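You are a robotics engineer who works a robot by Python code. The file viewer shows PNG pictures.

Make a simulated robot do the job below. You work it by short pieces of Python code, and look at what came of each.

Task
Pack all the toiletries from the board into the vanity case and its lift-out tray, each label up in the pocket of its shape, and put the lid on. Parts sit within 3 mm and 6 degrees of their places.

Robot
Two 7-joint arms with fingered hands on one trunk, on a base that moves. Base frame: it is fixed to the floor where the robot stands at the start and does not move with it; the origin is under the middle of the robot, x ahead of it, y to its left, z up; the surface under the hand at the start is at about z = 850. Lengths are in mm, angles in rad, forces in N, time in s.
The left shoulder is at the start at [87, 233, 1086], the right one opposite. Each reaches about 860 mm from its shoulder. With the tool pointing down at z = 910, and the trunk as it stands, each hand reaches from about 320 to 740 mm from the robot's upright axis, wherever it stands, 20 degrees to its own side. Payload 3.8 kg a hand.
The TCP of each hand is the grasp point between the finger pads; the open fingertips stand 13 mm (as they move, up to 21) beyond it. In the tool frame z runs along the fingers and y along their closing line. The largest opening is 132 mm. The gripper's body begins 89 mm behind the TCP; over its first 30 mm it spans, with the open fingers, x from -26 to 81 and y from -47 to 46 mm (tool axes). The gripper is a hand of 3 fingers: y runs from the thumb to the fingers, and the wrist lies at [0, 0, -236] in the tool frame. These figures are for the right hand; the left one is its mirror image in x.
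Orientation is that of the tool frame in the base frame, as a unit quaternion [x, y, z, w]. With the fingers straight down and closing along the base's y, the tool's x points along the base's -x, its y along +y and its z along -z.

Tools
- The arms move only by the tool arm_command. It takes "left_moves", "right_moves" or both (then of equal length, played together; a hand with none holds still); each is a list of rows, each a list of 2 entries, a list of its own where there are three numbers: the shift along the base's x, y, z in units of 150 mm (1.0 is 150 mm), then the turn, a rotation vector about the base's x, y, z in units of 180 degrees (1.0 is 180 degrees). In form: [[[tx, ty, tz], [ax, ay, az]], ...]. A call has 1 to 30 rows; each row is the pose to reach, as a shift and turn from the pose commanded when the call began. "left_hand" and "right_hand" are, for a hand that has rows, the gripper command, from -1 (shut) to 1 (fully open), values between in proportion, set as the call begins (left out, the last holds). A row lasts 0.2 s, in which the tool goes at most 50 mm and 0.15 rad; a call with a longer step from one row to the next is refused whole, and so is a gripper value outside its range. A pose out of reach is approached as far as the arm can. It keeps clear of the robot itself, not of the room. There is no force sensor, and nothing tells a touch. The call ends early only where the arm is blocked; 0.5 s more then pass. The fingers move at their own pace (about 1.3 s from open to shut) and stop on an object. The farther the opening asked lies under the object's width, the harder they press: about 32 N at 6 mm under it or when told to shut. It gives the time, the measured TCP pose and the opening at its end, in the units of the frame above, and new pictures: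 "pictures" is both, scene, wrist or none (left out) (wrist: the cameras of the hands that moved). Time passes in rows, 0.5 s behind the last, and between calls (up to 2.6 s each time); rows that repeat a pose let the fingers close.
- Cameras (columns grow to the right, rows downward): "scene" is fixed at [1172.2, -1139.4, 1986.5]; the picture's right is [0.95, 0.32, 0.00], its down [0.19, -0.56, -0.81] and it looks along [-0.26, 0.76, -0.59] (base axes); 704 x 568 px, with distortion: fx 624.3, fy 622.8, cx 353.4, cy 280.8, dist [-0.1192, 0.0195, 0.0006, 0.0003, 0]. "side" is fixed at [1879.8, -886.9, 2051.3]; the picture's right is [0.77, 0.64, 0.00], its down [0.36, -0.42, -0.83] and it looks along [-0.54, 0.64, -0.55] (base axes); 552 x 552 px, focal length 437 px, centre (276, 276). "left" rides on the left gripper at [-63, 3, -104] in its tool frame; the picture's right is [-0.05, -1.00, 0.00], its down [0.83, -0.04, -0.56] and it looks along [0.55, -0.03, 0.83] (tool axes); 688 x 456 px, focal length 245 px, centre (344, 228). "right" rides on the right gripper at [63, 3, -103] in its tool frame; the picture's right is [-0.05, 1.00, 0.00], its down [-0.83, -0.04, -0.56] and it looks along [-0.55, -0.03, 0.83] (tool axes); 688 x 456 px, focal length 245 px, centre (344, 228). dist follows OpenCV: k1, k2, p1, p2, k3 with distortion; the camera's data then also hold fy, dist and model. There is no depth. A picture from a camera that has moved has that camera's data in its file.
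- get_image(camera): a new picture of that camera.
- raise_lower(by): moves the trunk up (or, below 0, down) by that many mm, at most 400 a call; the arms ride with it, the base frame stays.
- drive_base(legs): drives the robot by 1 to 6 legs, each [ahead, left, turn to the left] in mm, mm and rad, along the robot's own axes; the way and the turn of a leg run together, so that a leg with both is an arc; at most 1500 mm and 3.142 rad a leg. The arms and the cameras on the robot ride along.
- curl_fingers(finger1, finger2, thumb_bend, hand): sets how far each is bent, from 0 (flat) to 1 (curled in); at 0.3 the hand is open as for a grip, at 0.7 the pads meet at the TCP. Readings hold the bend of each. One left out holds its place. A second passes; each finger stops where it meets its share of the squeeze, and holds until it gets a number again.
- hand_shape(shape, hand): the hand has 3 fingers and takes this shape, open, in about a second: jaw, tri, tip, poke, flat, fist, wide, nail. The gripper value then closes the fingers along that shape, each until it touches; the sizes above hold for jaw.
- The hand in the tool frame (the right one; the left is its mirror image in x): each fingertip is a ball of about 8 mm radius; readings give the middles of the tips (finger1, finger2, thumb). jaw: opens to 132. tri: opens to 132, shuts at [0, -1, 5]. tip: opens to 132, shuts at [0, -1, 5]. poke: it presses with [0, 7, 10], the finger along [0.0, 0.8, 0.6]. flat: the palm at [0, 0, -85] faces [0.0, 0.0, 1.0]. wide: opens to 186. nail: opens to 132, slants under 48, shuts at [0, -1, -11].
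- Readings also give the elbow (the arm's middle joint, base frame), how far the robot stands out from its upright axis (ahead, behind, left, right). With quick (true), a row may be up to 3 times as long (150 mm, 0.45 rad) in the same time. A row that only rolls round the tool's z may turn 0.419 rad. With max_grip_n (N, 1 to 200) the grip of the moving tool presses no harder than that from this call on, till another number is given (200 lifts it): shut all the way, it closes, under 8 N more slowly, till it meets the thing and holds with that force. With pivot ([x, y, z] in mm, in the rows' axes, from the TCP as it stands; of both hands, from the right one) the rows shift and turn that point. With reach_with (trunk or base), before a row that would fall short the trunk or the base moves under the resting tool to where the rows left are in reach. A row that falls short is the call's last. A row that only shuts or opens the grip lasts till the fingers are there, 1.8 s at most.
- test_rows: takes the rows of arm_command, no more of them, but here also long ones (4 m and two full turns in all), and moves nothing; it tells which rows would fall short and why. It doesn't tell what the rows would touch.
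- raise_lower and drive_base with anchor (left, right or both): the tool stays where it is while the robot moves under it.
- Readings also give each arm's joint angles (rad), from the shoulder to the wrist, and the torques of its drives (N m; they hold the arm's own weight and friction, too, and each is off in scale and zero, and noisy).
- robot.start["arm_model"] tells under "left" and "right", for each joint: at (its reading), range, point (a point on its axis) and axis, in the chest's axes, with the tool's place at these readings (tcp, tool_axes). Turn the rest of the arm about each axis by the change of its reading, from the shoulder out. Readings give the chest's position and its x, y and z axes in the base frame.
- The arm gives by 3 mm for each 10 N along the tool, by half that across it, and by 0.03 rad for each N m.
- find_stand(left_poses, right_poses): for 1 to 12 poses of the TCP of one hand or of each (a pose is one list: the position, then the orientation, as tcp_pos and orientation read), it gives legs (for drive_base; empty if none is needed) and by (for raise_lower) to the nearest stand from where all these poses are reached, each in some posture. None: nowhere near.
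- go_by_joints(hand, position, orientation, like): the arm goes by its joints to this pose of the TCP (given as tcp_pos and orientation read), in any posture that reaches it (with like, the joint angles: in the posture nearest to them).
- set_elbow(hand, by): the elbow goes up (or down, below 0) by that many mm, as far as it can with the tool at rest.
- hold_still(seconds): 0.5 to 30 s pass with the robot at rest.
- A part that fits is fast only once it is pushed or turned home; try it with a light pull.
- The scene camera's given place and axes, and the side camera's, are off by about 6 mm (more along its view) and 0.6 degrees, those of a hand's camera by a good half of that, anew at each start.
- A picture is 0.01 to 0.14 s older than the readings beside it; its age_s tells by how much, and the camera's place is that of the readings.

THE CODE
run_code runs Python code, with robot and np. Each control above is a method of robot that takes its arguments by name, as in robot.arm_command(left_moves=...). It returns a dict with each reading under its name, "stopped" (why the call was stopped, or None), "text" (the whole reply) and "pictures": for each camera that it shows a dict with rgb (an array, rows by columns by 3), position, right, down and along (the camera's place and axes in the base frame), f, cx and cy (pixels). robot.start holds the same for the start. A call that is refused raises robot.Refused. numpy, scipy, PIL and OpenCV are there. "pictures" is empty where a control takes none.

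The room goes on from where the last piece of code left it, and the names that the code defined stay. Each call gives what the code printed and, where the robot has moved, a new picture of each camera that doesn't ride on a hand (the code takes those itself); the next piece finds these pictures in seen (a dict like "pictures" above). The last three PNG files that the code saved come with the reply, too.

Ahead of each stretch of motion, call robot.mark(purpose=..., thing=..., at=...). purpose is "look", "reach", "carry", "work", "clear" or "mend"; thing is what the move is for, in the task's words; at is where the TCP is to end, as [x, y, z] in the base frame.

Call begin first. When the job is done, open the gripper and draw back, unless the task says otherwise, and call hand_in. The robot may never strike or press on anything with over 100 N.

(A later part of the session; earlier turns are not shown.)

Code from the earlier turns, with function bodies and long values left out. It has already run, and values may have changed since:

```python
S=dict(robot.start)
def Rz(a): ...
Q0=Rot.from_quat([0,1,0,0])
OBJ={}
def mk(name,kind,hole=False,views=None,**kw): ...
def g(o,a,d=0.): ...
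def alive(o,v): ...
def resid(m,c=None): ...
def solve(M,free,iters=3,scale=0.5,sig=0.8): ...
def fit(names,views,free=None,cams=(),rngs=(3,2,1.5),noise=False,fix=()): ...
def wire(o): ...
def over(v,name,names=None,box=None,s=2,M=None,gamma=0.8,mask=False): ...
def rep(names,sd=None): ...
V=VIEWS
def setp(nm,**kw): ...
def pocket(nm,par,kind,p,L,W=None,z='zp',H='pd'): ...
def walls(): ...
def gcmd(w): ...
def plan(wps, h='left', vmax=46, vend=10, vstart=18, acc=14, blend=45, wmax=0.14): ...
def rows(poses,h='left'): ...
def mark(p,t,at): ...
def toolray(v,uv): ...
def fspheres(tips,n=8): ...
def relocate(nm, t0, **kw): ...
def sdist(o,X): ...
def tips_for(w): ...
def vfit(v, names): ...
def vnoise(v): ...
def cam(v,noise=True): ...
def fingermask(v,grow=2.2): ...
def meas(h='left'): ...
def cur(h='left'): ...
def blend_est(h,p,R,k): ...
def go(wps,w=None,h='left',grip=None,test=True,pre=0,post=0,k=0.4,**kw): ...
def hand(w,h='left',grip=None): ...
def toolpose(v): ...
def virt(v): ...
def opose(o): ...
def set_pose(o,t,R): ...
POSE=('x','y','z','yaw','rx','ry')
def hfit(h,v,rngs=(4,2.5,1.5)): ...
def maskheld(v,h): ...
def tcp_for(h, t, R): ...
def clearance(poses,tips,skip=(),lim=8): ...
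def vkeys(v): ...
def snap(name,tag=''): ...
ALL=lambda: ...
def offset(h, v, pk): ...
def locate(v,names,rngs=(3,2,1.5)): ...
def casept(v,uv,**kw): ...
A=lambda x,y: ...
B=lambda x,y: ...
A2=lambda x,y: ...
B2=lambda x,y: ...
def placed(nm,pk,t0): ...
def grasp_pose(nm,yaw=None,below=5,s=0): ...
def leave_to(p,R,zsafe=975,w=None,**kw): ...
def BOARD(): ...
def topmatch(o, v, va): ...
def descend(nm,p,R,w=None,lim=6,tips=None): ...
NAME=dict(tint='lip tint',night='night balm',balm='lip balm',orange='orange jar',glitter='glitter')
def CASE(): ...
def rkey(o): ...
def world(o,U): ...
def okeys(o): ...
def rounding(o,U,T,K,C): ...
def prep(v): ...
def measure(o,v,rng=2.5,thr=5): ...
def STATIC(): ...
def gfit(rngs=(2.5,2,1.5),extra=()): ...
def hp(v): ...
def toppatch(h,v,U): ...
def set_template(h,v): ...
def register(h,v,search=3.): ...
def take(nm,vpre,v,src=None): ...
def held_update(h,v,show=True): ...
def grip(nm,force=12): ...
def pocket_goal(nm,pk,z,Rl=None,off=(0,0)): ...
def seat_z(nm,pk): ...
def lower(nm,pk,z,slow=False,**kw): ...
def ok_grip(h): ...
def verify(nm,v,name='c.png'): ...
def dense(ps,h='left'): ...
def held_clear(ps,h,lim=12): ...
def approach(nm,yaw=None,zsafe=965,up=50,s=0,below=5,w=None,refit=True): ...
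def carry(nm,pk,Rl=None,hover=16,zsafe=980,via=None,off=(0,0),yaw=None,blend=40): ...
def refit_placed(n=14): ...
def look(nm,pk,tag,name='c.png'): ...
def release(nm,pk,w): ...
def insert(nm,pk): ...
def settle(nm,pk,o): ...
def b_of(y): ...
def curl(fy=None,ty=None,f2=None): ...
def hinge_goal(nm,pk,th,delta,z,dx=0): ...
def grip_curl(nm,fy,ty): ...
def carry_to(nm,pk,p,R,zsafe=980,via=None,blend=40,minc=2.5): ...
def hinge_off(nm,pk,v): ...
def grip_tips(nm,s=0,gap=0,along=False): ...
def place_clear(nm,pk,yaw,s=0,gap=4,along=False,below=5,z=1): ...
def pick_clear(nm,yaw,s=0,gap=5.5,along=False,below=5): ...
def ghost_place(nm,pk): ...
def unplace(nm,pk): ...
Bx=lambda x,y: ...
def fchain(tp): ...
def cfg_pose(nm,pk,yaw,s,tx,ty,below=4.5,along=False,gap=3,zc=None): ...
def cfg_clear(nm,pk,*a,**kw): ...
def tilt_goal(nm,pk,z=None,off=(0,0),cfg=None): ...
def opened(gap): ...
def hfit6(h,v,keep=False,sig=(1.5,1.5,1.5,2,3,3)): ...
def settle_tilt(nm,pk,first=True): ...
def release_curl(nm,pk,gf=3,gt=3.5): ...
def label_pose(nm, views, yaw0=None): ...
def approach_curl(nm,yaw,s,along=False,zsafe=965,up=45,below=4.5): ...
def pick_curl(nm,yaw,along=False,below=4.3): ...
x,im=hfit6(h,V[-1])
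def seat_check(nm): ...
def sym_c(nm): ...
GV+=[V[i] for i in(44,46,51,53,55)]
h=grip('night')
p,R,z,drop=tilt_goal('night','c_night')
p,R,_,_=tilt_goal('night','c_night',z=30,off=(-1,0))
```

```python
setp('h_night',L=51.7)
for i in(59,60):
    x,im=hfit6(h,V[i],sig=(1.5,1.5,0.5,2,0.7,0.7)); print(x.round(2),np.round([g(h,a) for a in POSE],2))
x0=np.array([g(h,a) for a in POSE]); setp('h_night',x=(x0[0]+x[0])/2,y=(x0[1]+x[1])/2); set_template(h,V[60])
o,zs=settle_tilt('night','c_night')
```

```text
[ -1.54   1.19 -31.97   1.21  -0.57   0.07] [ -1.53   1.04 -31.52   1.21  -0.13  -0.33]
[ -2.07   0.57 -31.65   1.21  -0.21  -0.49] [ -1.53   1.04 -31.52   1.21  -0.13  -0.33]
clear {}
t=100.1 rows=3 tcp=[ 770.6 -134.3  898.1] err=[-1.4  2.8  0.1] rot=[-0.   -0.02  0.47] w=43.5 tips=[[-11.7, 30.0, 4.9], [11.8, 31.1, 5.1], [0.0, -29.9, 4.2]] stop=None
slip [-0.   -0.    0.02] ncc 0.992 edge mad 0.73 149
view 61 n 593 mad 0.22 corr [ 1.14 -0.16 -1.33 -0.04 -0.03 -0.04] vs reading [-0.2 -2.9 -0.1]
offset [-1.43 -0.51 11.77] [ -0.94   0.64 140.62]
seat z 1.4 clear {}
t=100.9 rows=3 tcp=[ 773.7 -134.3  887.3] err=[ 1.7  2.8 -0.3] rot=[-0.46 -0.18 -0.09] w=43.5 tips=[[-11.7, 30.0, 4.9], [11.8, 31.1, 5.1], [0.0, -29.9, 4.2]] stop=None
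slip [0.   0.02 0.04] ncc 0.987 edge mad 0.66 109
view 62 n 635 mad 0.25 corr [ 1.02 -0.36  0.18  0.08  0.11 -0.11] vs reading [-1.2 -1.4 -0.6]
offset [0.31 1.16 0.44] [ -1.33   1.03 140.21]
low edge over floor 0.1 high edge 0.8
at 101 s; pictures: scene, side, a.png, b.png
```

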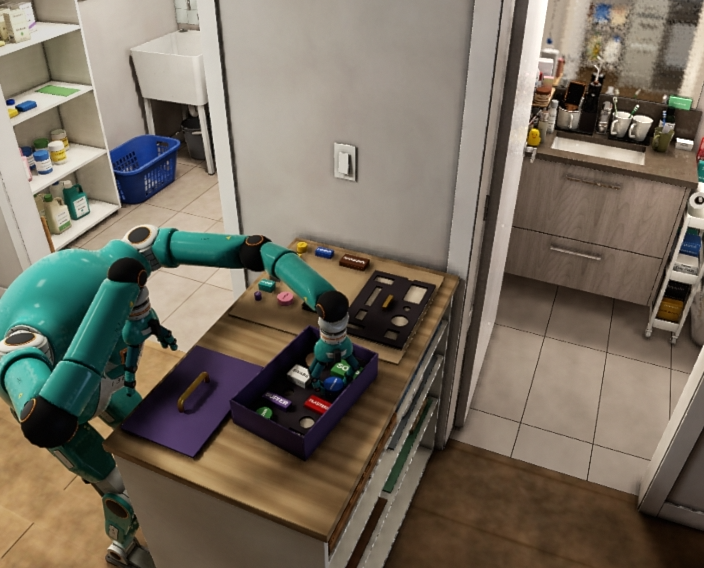

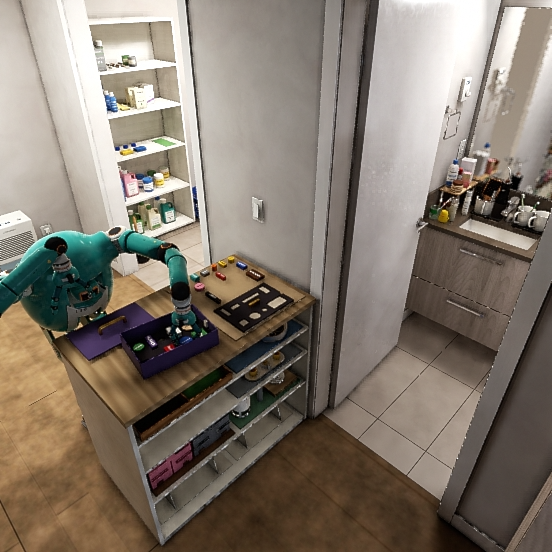

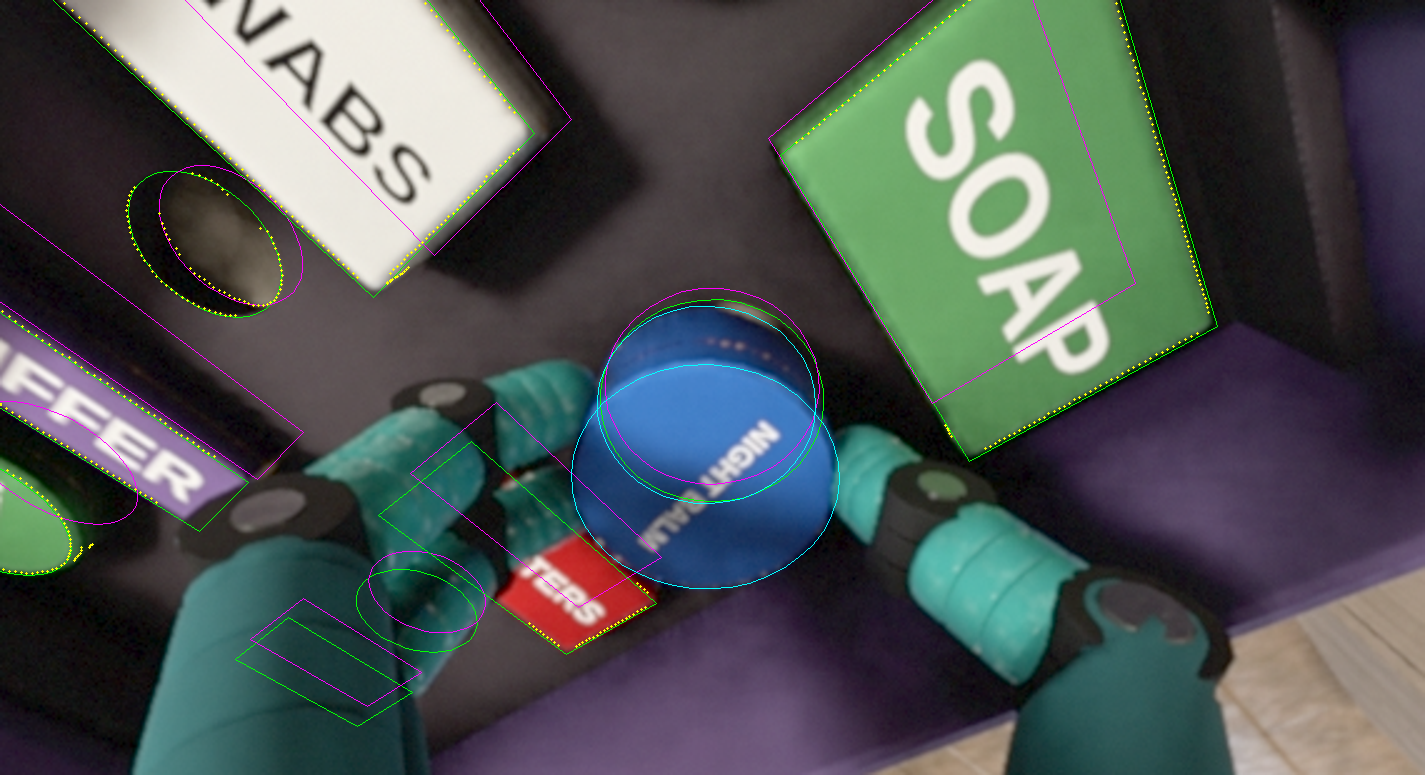

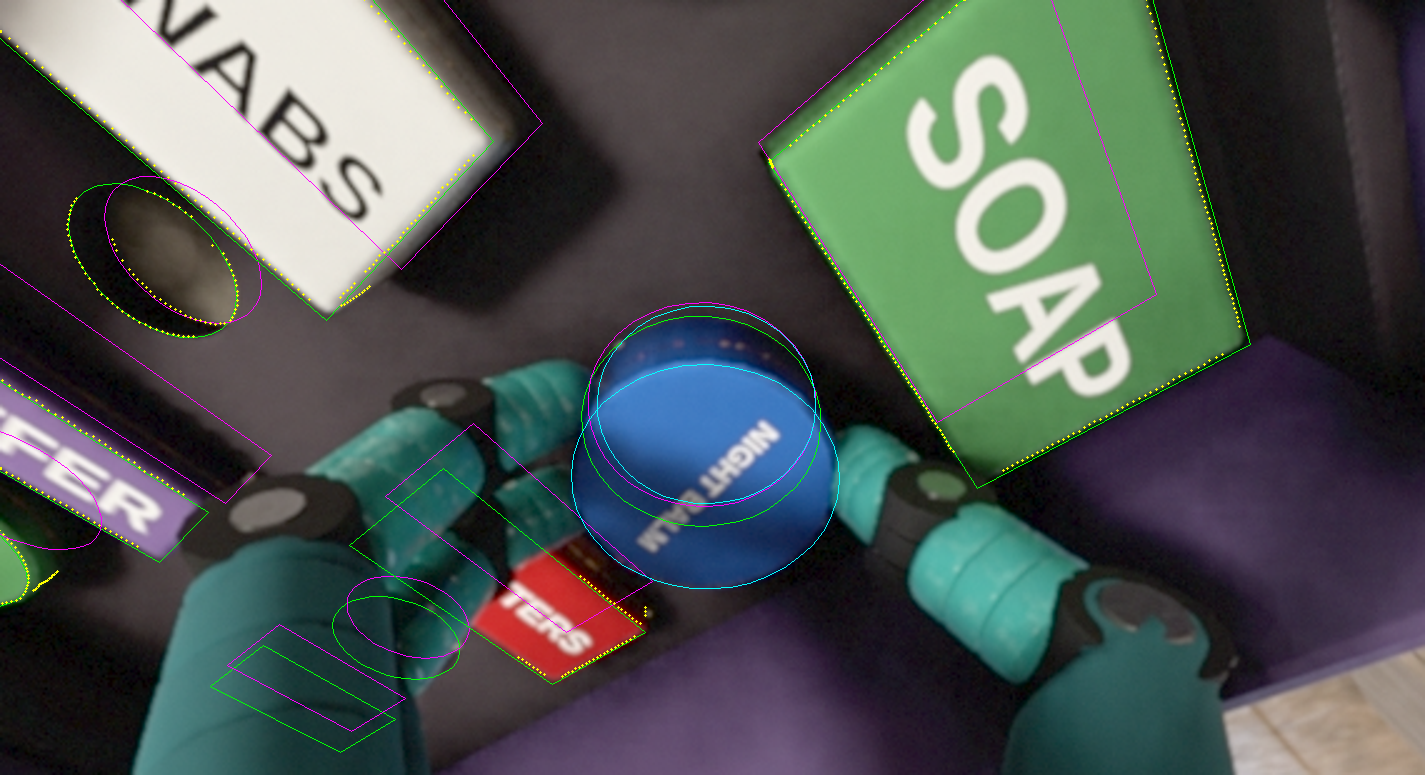

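```python
release_curl('night','c_night',3,3); seat_check('night')
approach('orange',yaw=107.5,s=-sym_c('orange'),up=55,below=5,zsafe=975)
p,R=grasp_pose('orange',107.5,5,-sym_c('orange')); descend('orange',p,R,w=35); h=grip('orange',10)
p,R,z,drop=tilt_goal('orange','c_orange'); print(z,drop,clearance([(p,R)],S['left_fingertips'],lim=12),clearance([(p,R)],opened(3),lim=12))
```

```text
t=101.9 tcp=[773.8, -134.4, 887.8] w=58.3 tips=[[-12.5, 35.5, 5.5], [11.6, 36.8, 4.9], [-0.1, -36.2, 4.4]] bend=[0.54, 0.53, 0.53] stop=None
view 63 n 625 mad 0.28 corr [ 1.02 -0.76 -0.04  0.02  0.14 -0.28] vs reading [-1.3 -1.9 -0.8]
seated? night top off [ 2.7 -1.2 -3.2] yaw/tilt [0.  1.2 1.9] edges 111
night seated fit [0.  1.4 0.6] ncc 0.971 | free [ 0.8  0.8 -1.6  0.6  0.1  0.1] ncc 0.985
clear {}
t=106.0 rows=18 tcp=[440.5 324.2 942.9] err=[-0.1  2.7  1.7] rot=[ 0.35 -0.11  0.16] w=57.8 tips=[[-12.5, 35.5, 5.5], [11.6, 36.8, 4.9], [-0.1, -36.2, 4.4]] stop=None
view 64 n 767 mad 0.46 corr [ 0.56  1.32 -0.76 -0.01 -0.02 -0.03] vs reading [-0.4 -0.2 -1.9]
match 0.96
orange    x=438.9 y=320.9 z=856.6 L=26.3 H=29.9 W=26.3
view 64 n 830 mad 0.42 corr [ 0.47  1.83 -0.4  -0.05  0.03 -0.03] vs reading [-0.5  0.3 -1.5]
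clear {'orange': 5.3}
t=107.2 rows=4 tcp=[439.8 320.2 886.6] err=[-0.9 -1.3  0.5] rot=[ 0.35 -0.11  0.16] w=35.3 tips=[[-12.3, 25.8, 5.0], [11.9, 25.5, 4.9], [-0.5, -26.5, 4.8]] stop=None
view 65 n 576 mad 0.32 corr [-1.13  0.77 -0.13 -0.   -0.1   0.05] vs reading [-0.6 -0.1 -0.2]
pre-check shift [-0.2 -0.2] edges 124 match 1.0
t=108.3 tcp=[439.6, 320.2, 886.9] w=18.9 tips=[[-12.2, 17.9, 5.7], [10.8, 16.8, 5.6], [0.3, -19.2, 3.8]] bend=[0.64, 0.64, 0.64] stop=None
moved by closing [-0.25  0.14 -0.39] ncc 0.938 in hand [  0.51   0.55 -29.83  -0.39   0.22   0.18]
2.810607894666897 1.810607894666897 {'w1': 7.4, 'p_swabs': 9.6, 'p_buffer': 6.9} {'w1': 4.7, 'p_swabs': 8.9, 'p_buffer': 5.2}
at 108 s; pictures: scene, side, c.png, a.png, b.png
```

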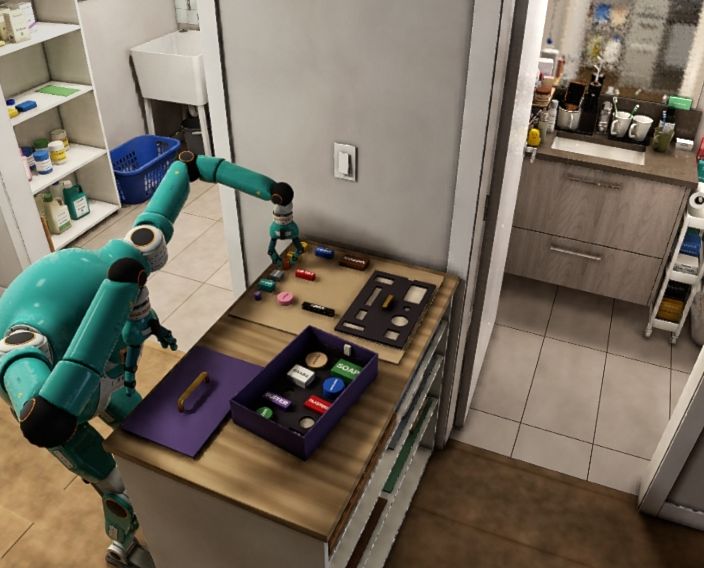

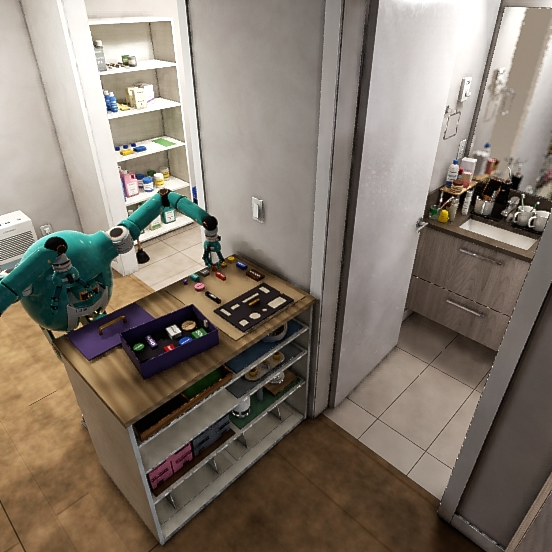

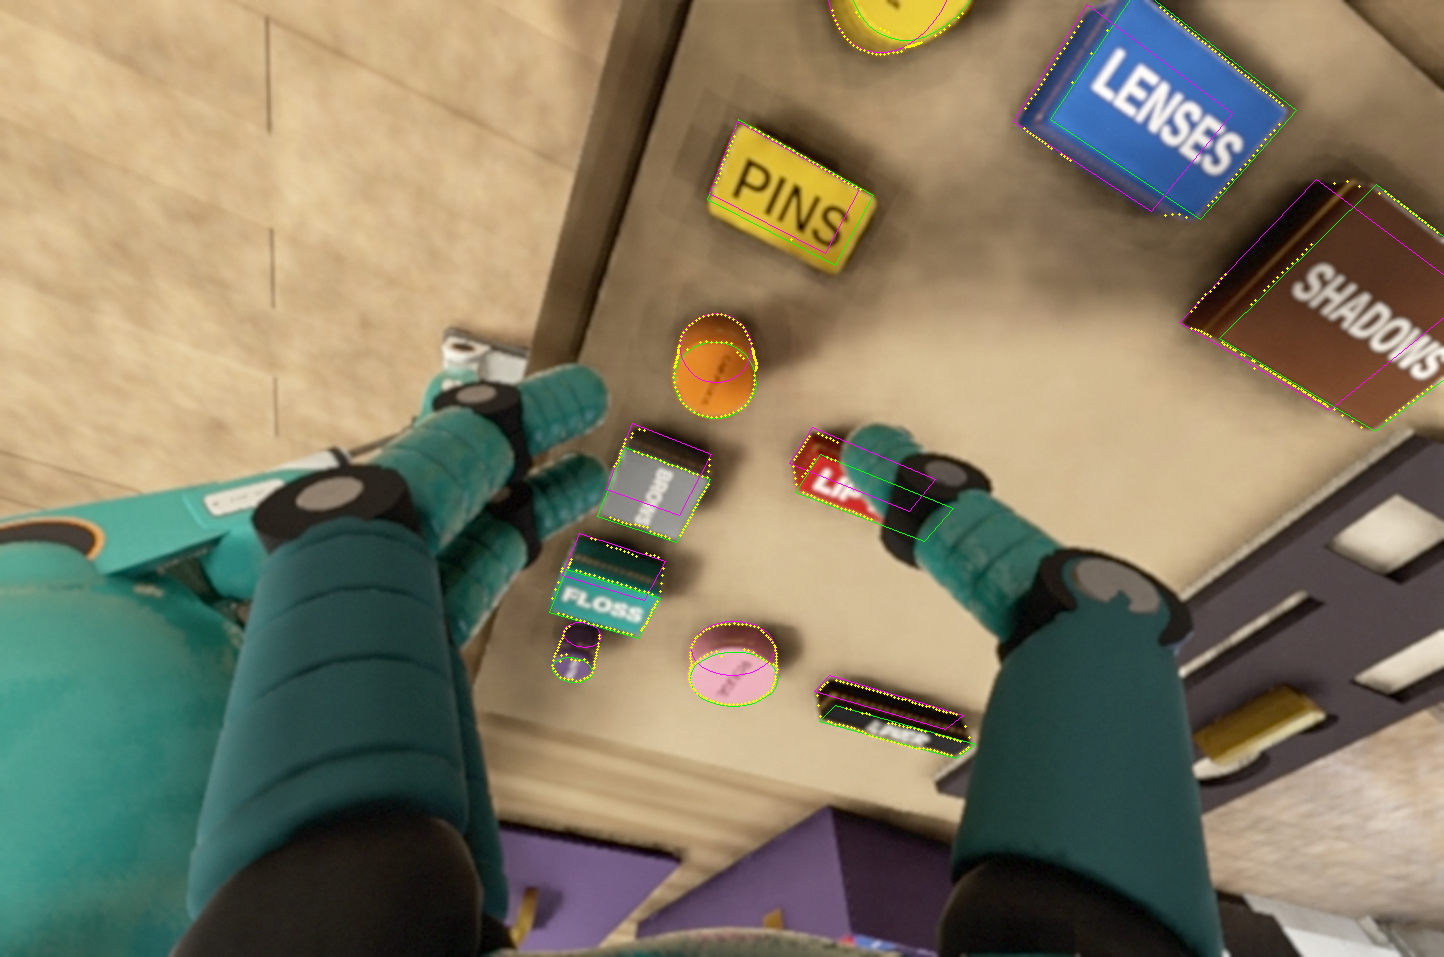

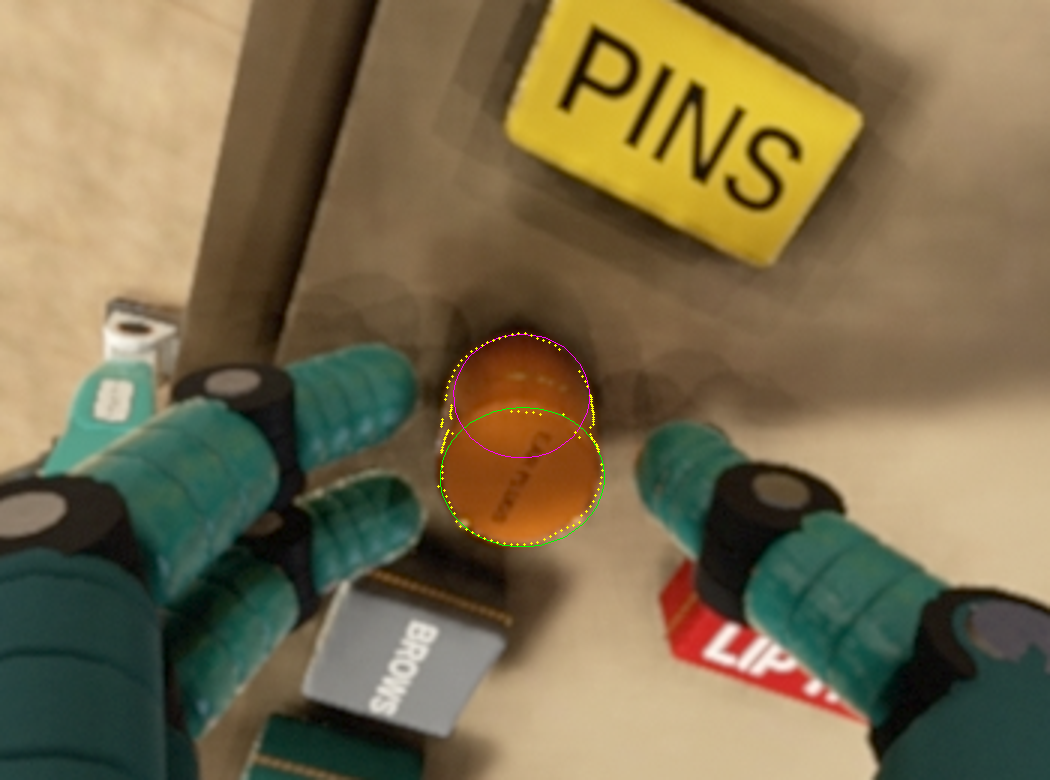

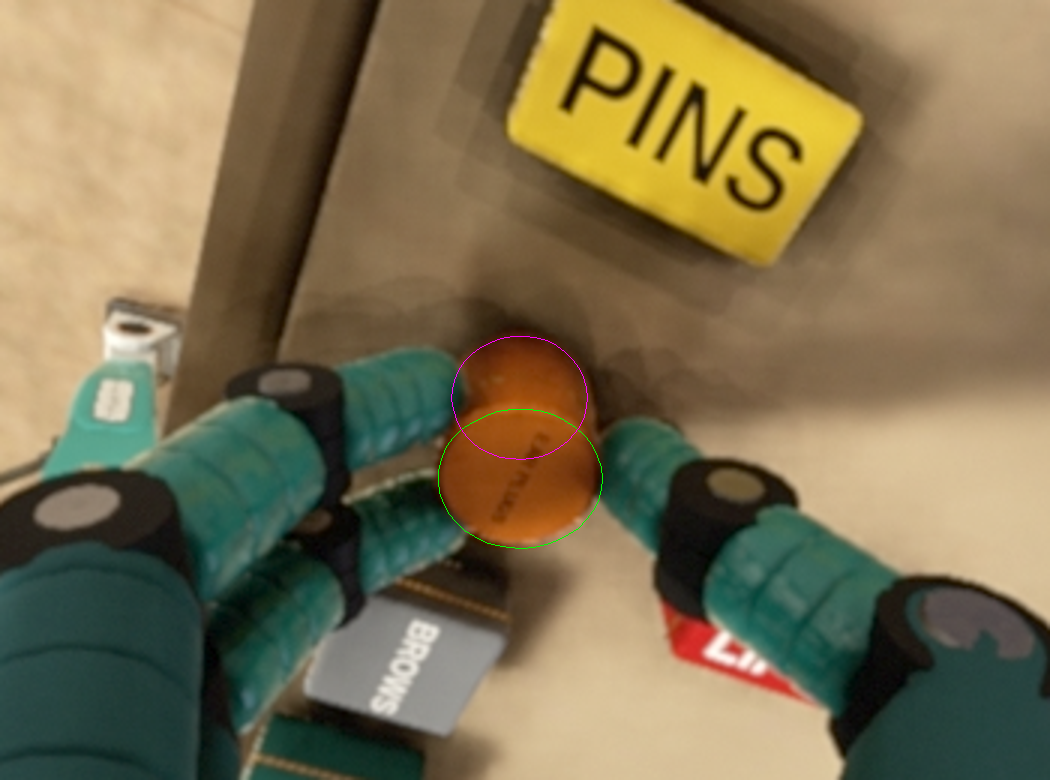

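```python
NAME['orange']='ear plugs'
p,R,_,_=tilt_goal('orange','c_orange',z=26,off=(1,0))
o=carry_to('orange','c_orange',p,R,zsafe=985)
x,im=hfit6(h,V[-1]); print(x.round(2),np.round([g(h,a) for a in POSE],2)); im.save('a.png')
assert h['ncc']>0.85 and np.abs(h['d'][:2]).max()<1.2 and abs(x[4])<2.5 and abs(x[5])<2.5
set_template(h,V[-1])
o,zs=settle_tilt('orange','c_orange')
```

```text
clear {} held {}
t=112.6 rows=19 tcp=[ 673.7 -178.1  910.6] err=[0.4 1.7 0.4] rot=[-0.41  0.13 -0.36] w=18.3 tips=[[-12.2, 17.9, 5.7], [10.8, 16.8, 5.6], [-0.2, -18.2, 4.4]] stop=None
slip [-0.14  0.39  1.78] ncc 0.511 edge mad 1.1 69
view 67 n 585 mad 0.22 corr [-0.22  0.13  0.57  0.19  0.09 -0.11] vs reading [ 0.3 -1.5 -0.1]
view 67 n 593 mad 0.19 corr [-0.36  0.22  0.66  0.14  0.14 -0.03] vs reading [ 0.1 -1.5  0. ]
offset [ 1.18 -0.06 26.42] [  8.03   5.33 120.72]
[  1.62   0.18 -29.56   1.39  -1.01  -1.97] [  0.38   0.94 -29.83   1.39   0.22   0.18]
Traceback (most recent call last):
  File "code59", line 6, in <module>
    assert h['ncc']>0.85 and np.abs(h['d'][:2]).max()<1.2 and abs(x[4])<2.5 and abs(x[5])<2.5
           ^^^^^^^^^^^^^^^^^^^^^^^^^^^^^^^^^^^^^^^^^^^^^^^^^^^^^^^^^^^^^^^^^^^^^^^^^^^^^^^^^^
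AssertionError
at 113 s; pictures: scene, side, c.png, a.png
```

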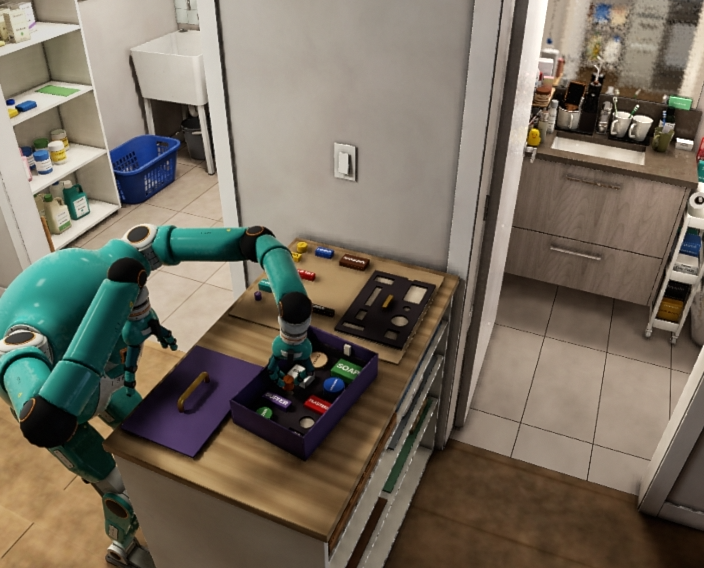

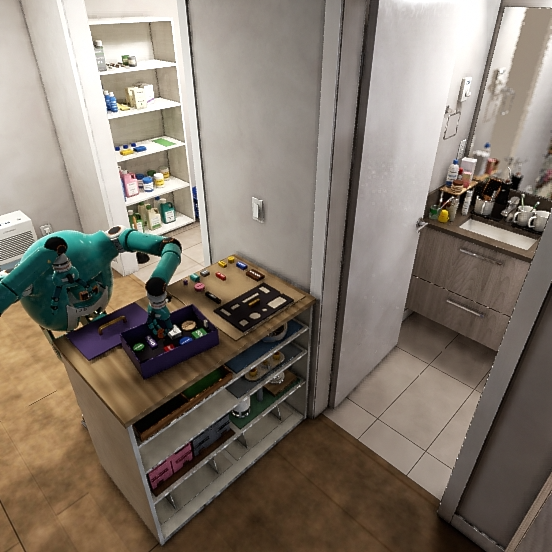

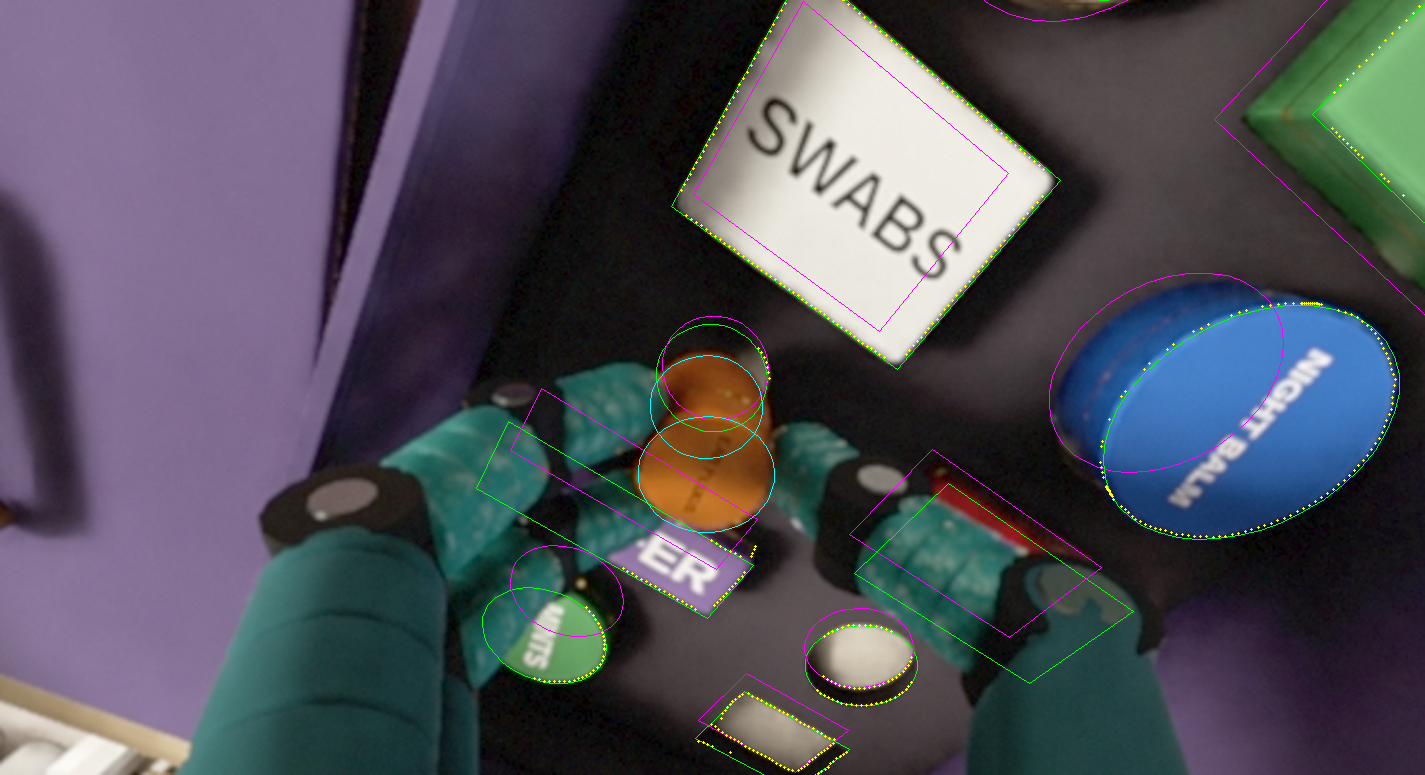

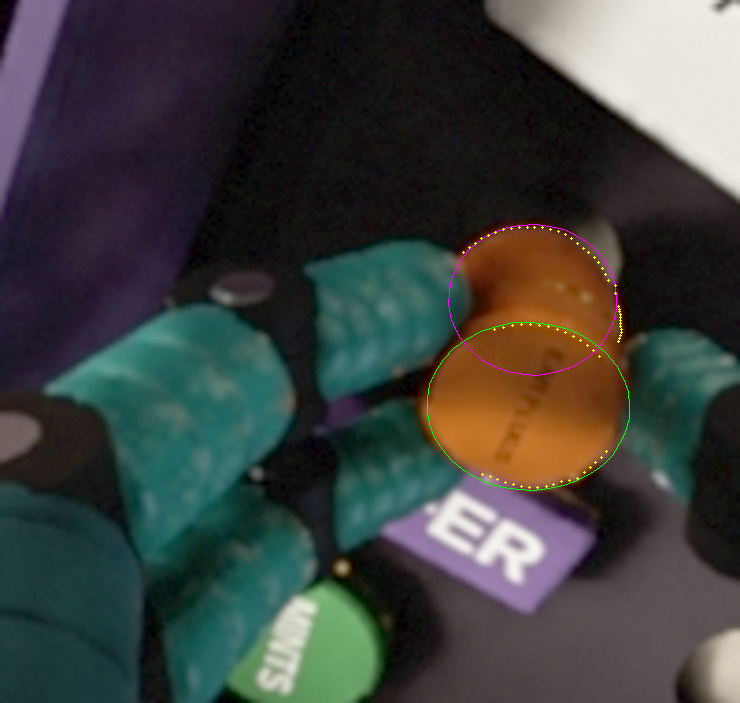

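```python
for i in(65,66,67):
    x,im=hfit6(h,V[i],sig=(1.5,1.5,0.5,2,1,1)); print(x.round(2))
setp('h_orange',x=0.9,y=0.6,z=-29.7,rx=-0.2,ry=-0.5); set_template(h,V[67])
o,zs=settle_tilt('orange','c_orange')
```

```text
[  1.08   1.24 -29.46   1.39   1.33  -0.23]
[  0.94   0.08 -29.72   1.39  -0.5    0.07]
[  0.95   0.22 -29.71   1.39  -0.16  -0.13]
clear {}
t=113.5 rows=3 tcp=[ 673.1 -180.2  895.6] err=[ 0.9 -0.7 -1.6] rot=[ 0.39 -0.08  0.01] w=18.3 tips=[[-12.2, 17.9, 5.7], [10.8, 16.8, 5.6], [-0.2, -18.2, 4.4]] stop=None
slip [ 0.1  -0.07  0.32] ncc 0.946 edge mad 0.39 64
view 68 n 635 mad 0.19 corr [0.92 0.24 1.15 0.1  0.16 0.01] vs reading [ 0.5 -1.   0.7]
offset [ 1.33 -1.01 12.25] [  8.6    4.52 121.51]
seat z 2.8 clear {}
t=114.4 rows=3 tcp=[ 671.2 -178.4  887.9] err=[-1.   1.2  1. ] rot=[-0.21  0.08  0.05] w=18.3 tips=[[-12.2, 17.9, 5.7], [10.8, 16.8, 5.6], [-0.2, -18.2, 4.4]] stop=None
slip [ 0.03  0.03 -0.04] ncc 0.963 edge mad 0.49 46
view 69 n 656 mad 0.19 corr [1.   0.53 0.34 0.03 0.21 0.01] vs reading [ 1.6 -0.6  0.4]
offset [-0.07  0.61  4.28] [  8.38   5.34 121.43]
low edge over floor 2.5 high edge 6.1
at 114 s; pictures: scene, side, a.png, b.png
```

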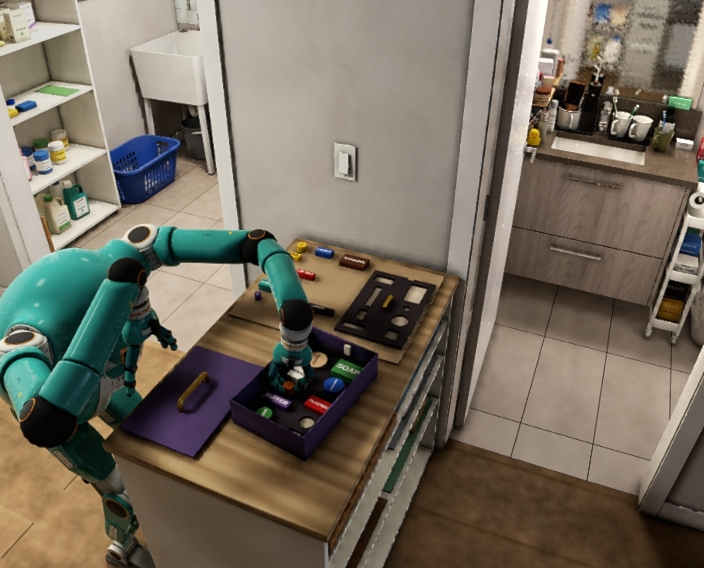

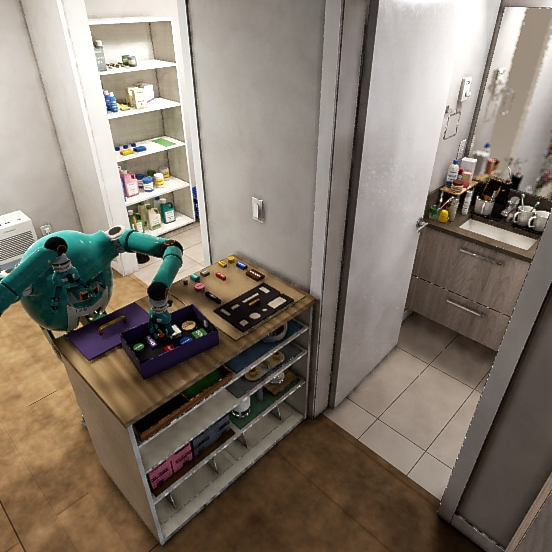

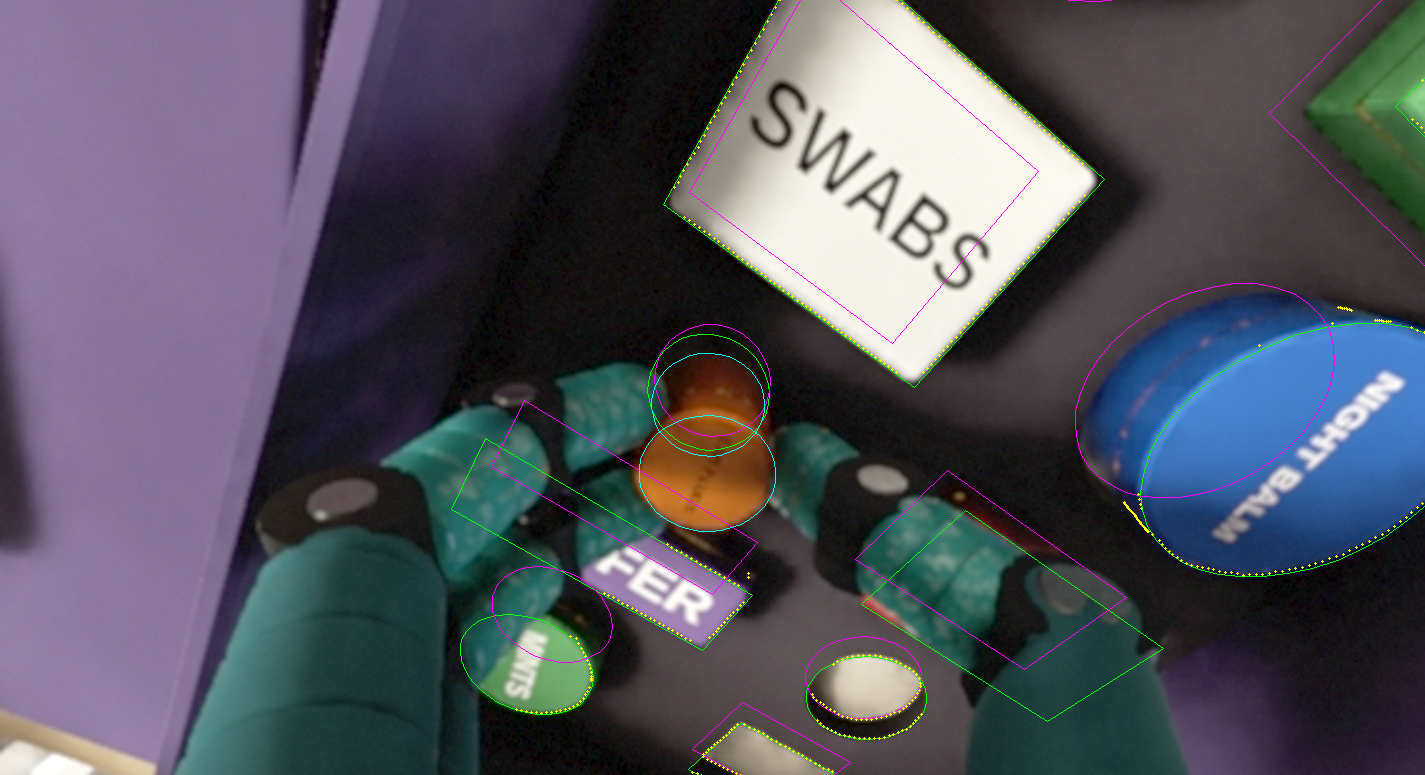

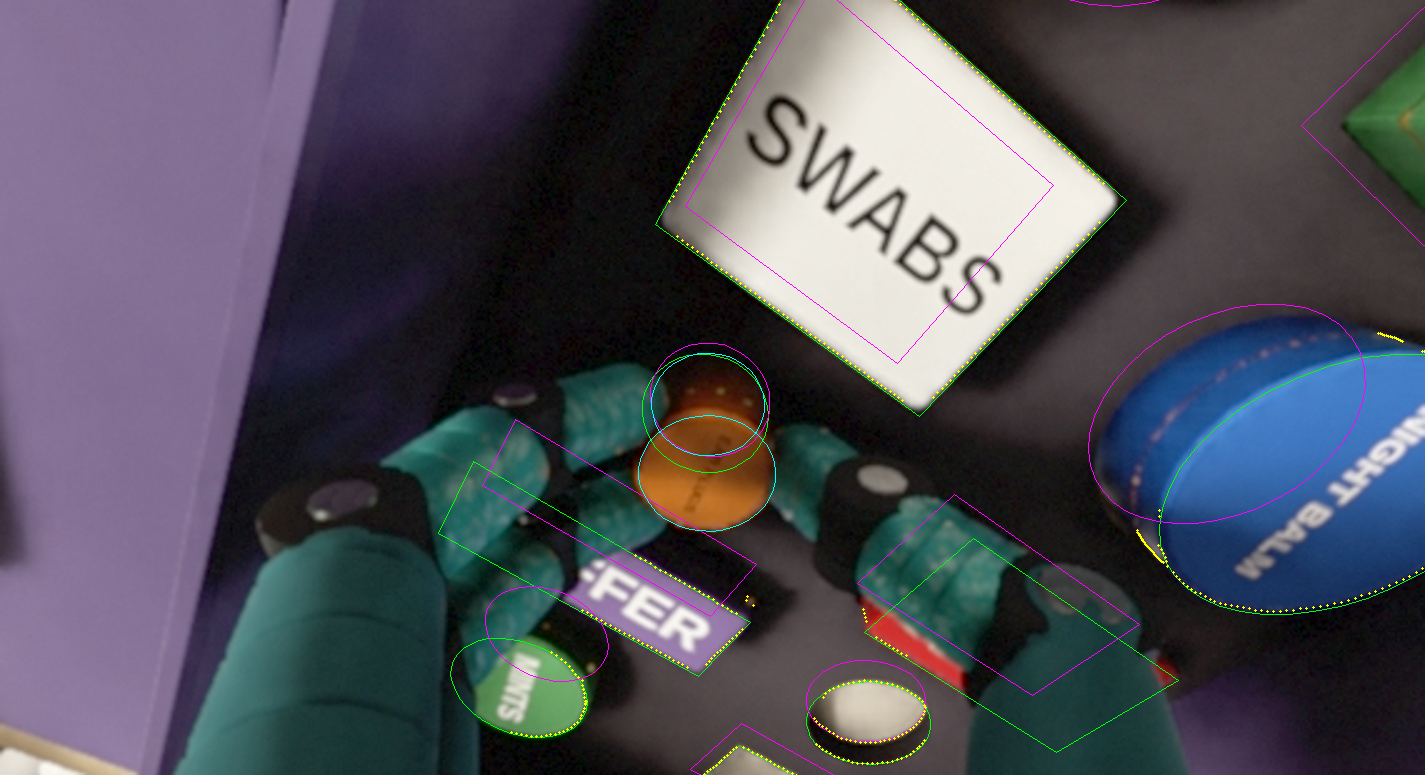

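```python
release_curl('orange','c_orange',4,3)
try: seat_check('orange')
except AssertionError as e: print('seat check unsure'); raise
# the wall beside the table
Rw=Rz(-4.5); mk('wroom','box',x=550,y=524+50,z=0,yaw=-4.5,L=800,W=100,H=2000)
print(pick_clear('balm',120),pick_clear('balm',115))
approach('balm',yaw=118,s=-sym_c('balm'),up=52,below=5,zsafe=975)
```

```text
t=115.3 tcp=[671.1, -178.3, 888.0] w=33.9 tips=[[-12.3, 23.2, 5.0], [12.4, 22.6, 5.8], [0.1, -24.4, 4.2]] bend=[0.61, 0.61, 0.61] stop=None
view 70 n 683 mad 0.2 corr [ 0.92  0.62  0.27  0.02  0.18 -0.  ] vs reading [ 1.6 -0.5  0.4]
seated? orange top off [1.2 0.2 0.2] yaw/tilt [ 0.  -0.1  2.5] edges 72
orange seated fit [1.4 0.3 3.9] ncc 0.865 | free [ 1.4  1.7 -0.3  4.   3.3  0.3] ncc 0.875
(10.7, 'pins') (11.4, 'lenses')
clear {}
t=119.8 rows=20 tcp=[448.9 433.  933.4] err=[ 1.2 -0.3  1.7] rot=[-0.12 -0.2   0.25] w=33.5 tips=[[-12.3, 23.2, 5.0], [12.4, 22.6, 5.8], [0.1, -24.4, 4.2]] stop=None
view 71 n 391 mad 0.33 corr [-0.17  1.19 -0.11 -0.11  0.01 -0.08] vs reading [-1.2  0.3  0.2]
match 0.98
balm      x=446.5 y=432.3 z=856.6 L=33.9 H=23.5 W=33.9
view 71 n 392 mad 0.35 corr [-0.06  0.99 -0.02 -0.07  0.03 -0.09] vs reading [-1.1  0.1  0.3]
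at 120 s; pictures: scene, side, c.png
```

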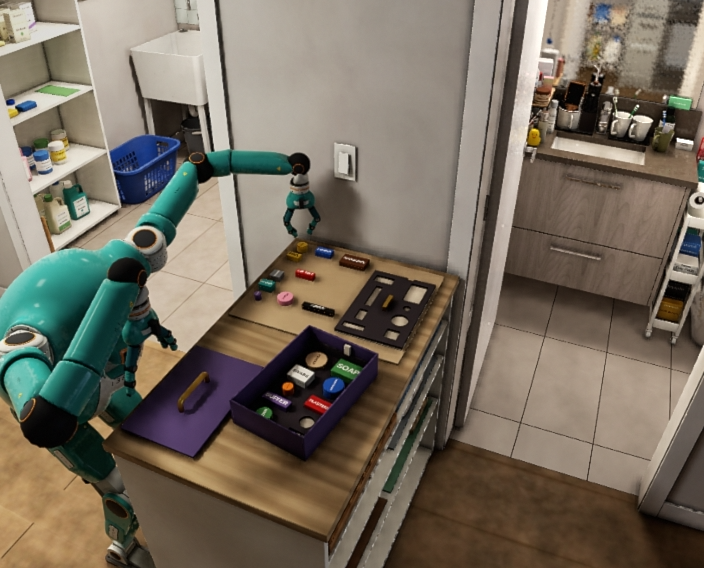

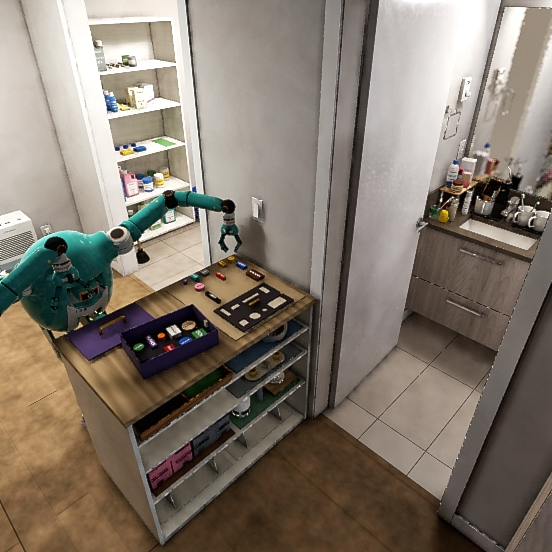

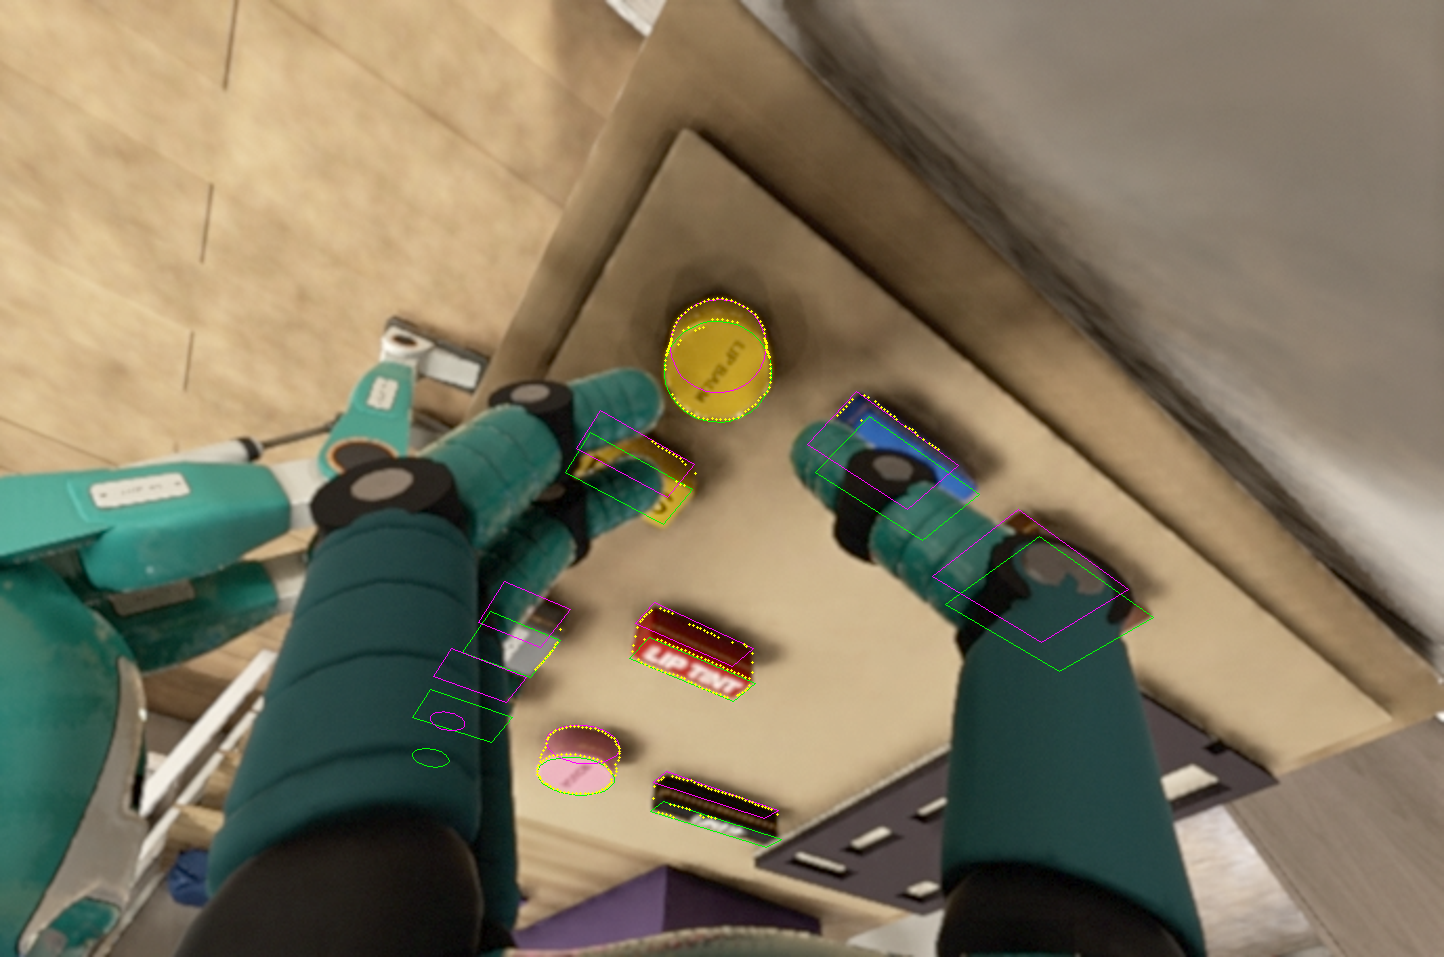

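```python
p,R=grasp_pose('balm',118,5.2,-sym_c('balm')); descend('balm',p,R,w=44); h=grip('balm',10)
x,im=hfit6(h,V[-1],sig=(1.5,1.5,0.5,2,1,1)); print(x.round(2))
p,R,z,drop=tilt_goal('balm','c_balm'); print(z,drop,clearance([(p,R)],S['left_fingertips'],lim=12),clearance([(p,R)],opened(3),lim=12))
p,R,_,_=tilt_goal('balm','c_balm',z=24,off=(-1,0))
o=carry_to('balm','c_balm',p,R,zsafe=980)
x,im=hfit6(h,V[-1],sig=(1.5,1.5,0.5,2,1,1)); x0=np.array([g(h,a) for a in POSE]); print(x.round(2),x0.round(2))
assert np.abs(x-x0)[:2].max()<1.0 and np.abs(h['d'][:2]).max()<1.2 and h['ncc']>0.7
setp(h['name'],x=(x0[0]+x[0])/2,y=(x0[1]+x[1])/2); set_template(h,V[-1])
o,zs=settle_tilt('balm','c_balm')
```

```text
clear {'balm': 6.0}
t=121.0 rows=4 tcp=[447.6 434.  877.8] err=[-0.3  1.  -1.7] rot=[-0.12 -0.2   0.25] w=43.8 tips=[[-11.9, 30.6, 5.8], [12.7, 30.2, 6.1], [-0.5, -31.4, 4.2]] stop=None
view 72 n 199 mad 0.42 corr [ 0.42 -0.04  0.26  0.1   0.09  0.14] vs reading [-0.2 -2.2  0.6]
pre-check shift [-0.1 -0.4] edges 161 match 1.0
t=122.3 tcp=[447.4, 434.2, 878.1] w=27.2 tips=[[-12.1, 21.9, 5.1], [12.5, 21.0, 4.8], [0.5, -21.0, 4.0]] bend=[0.62, 0.62, 0.62] stop=None
moved by closing [-0.51  0.24 -0.64] ncc 0.954 in hand [  0.02   1.12 -21.77  -0.64   0.12  -0.06]
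[  0.08   0.4  -21.51  -0.64   0.36  -0.35]
1.9907068732990634 0.9907068732990634 {'w0': 9.8, 'p_plasters': 8.4} {'w0': 7.8, 'p_plasters': 6.4}
clear {} held {}
t=127.4 rows=23 tcp=[ 744.3 -247.2  897.6] err=[-2.   4.1 -3. ] rot=[-0.07 -0.28 -0.24] w=26.7 tips=[[-11.9, 20.8, 4.7], [12.5, 21.0, 4.8], [0.5, -21.0, 4.0]] stop=None
slip [-0.25 -0.42  0.09] ncc 0.84 edge mad 1.14 93
view 74 n 466 mad 0.36 corr [ 1.45  0.01 -0.9  -0.02 -0.08 -0.11] vs reading [ 0.2 -1.9 -0.6]
view 74 n 480 mad 0.32 corr [ 1.66 -0.21 -0.96  0.01 -0.02 -0.04] vs reading [ 0.4 -2.1 -0.6]
offset [-2.46  1.7  20.43] [ -2.98  -3.19 134.67]
[ -0.18   0.07 -21.35  -0.55  -0.02  -0.24] [ -0.23   0.69 -21.77  -0.55   0.12  -0.06]
clear {}
t=128.0 rows=2 tcp=[ 747.  -249.3  890.7] err=[0.3 2.4 1.9] rot=[-0.06 -0.02 -0.23] w=26.7 tips=[[-11.9, 20.8, 4.7], [12.5, 21.0, 4.8], [0.5, -21.0, 4.0]] stop=None
slip [ 0.01  0.01 -0.13] ncc 0.99 edge mad 0.77 90
view 75 n 493 mad 0.4 corr [ 0.68 -0.99 -0.05  0.07  0.08  0.02] vs reading [ 0.4 -2.9 -0.7]
offset [ 0.94 -0.22 13.48] [ -2.79  -3.36 134.56]
seat z 2.0 clear {}
t=129.0 rows=3 tcp=[ 747.7 -251.3  879.9] err=[1.  0.4 1.4] rot=[-0.03 -0.18  0.28] w=26.7 tips=[[-11.9, 20.8, 4.7], [12.5, 21.0, 4.8], [0.5, -21.0, 4.0]] stop=None
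slip [-0.14 -0.24 -0.13] ncc 0.975 edge mad 0.57 89
view 76 n 510 mad 0.3 corr [ 0.13 -0.23 -0.65 -0.    0.09 -0.09] vs reading [-0.9 -1.5 -0.2]
offset [ 0.81 -0.96  3.19] [ -3.    -3.18 134.84]
low edge over floor 2.2 high edge 4.2
at 129 s; pictures: scene, side, c.png, a.png, b.png
```

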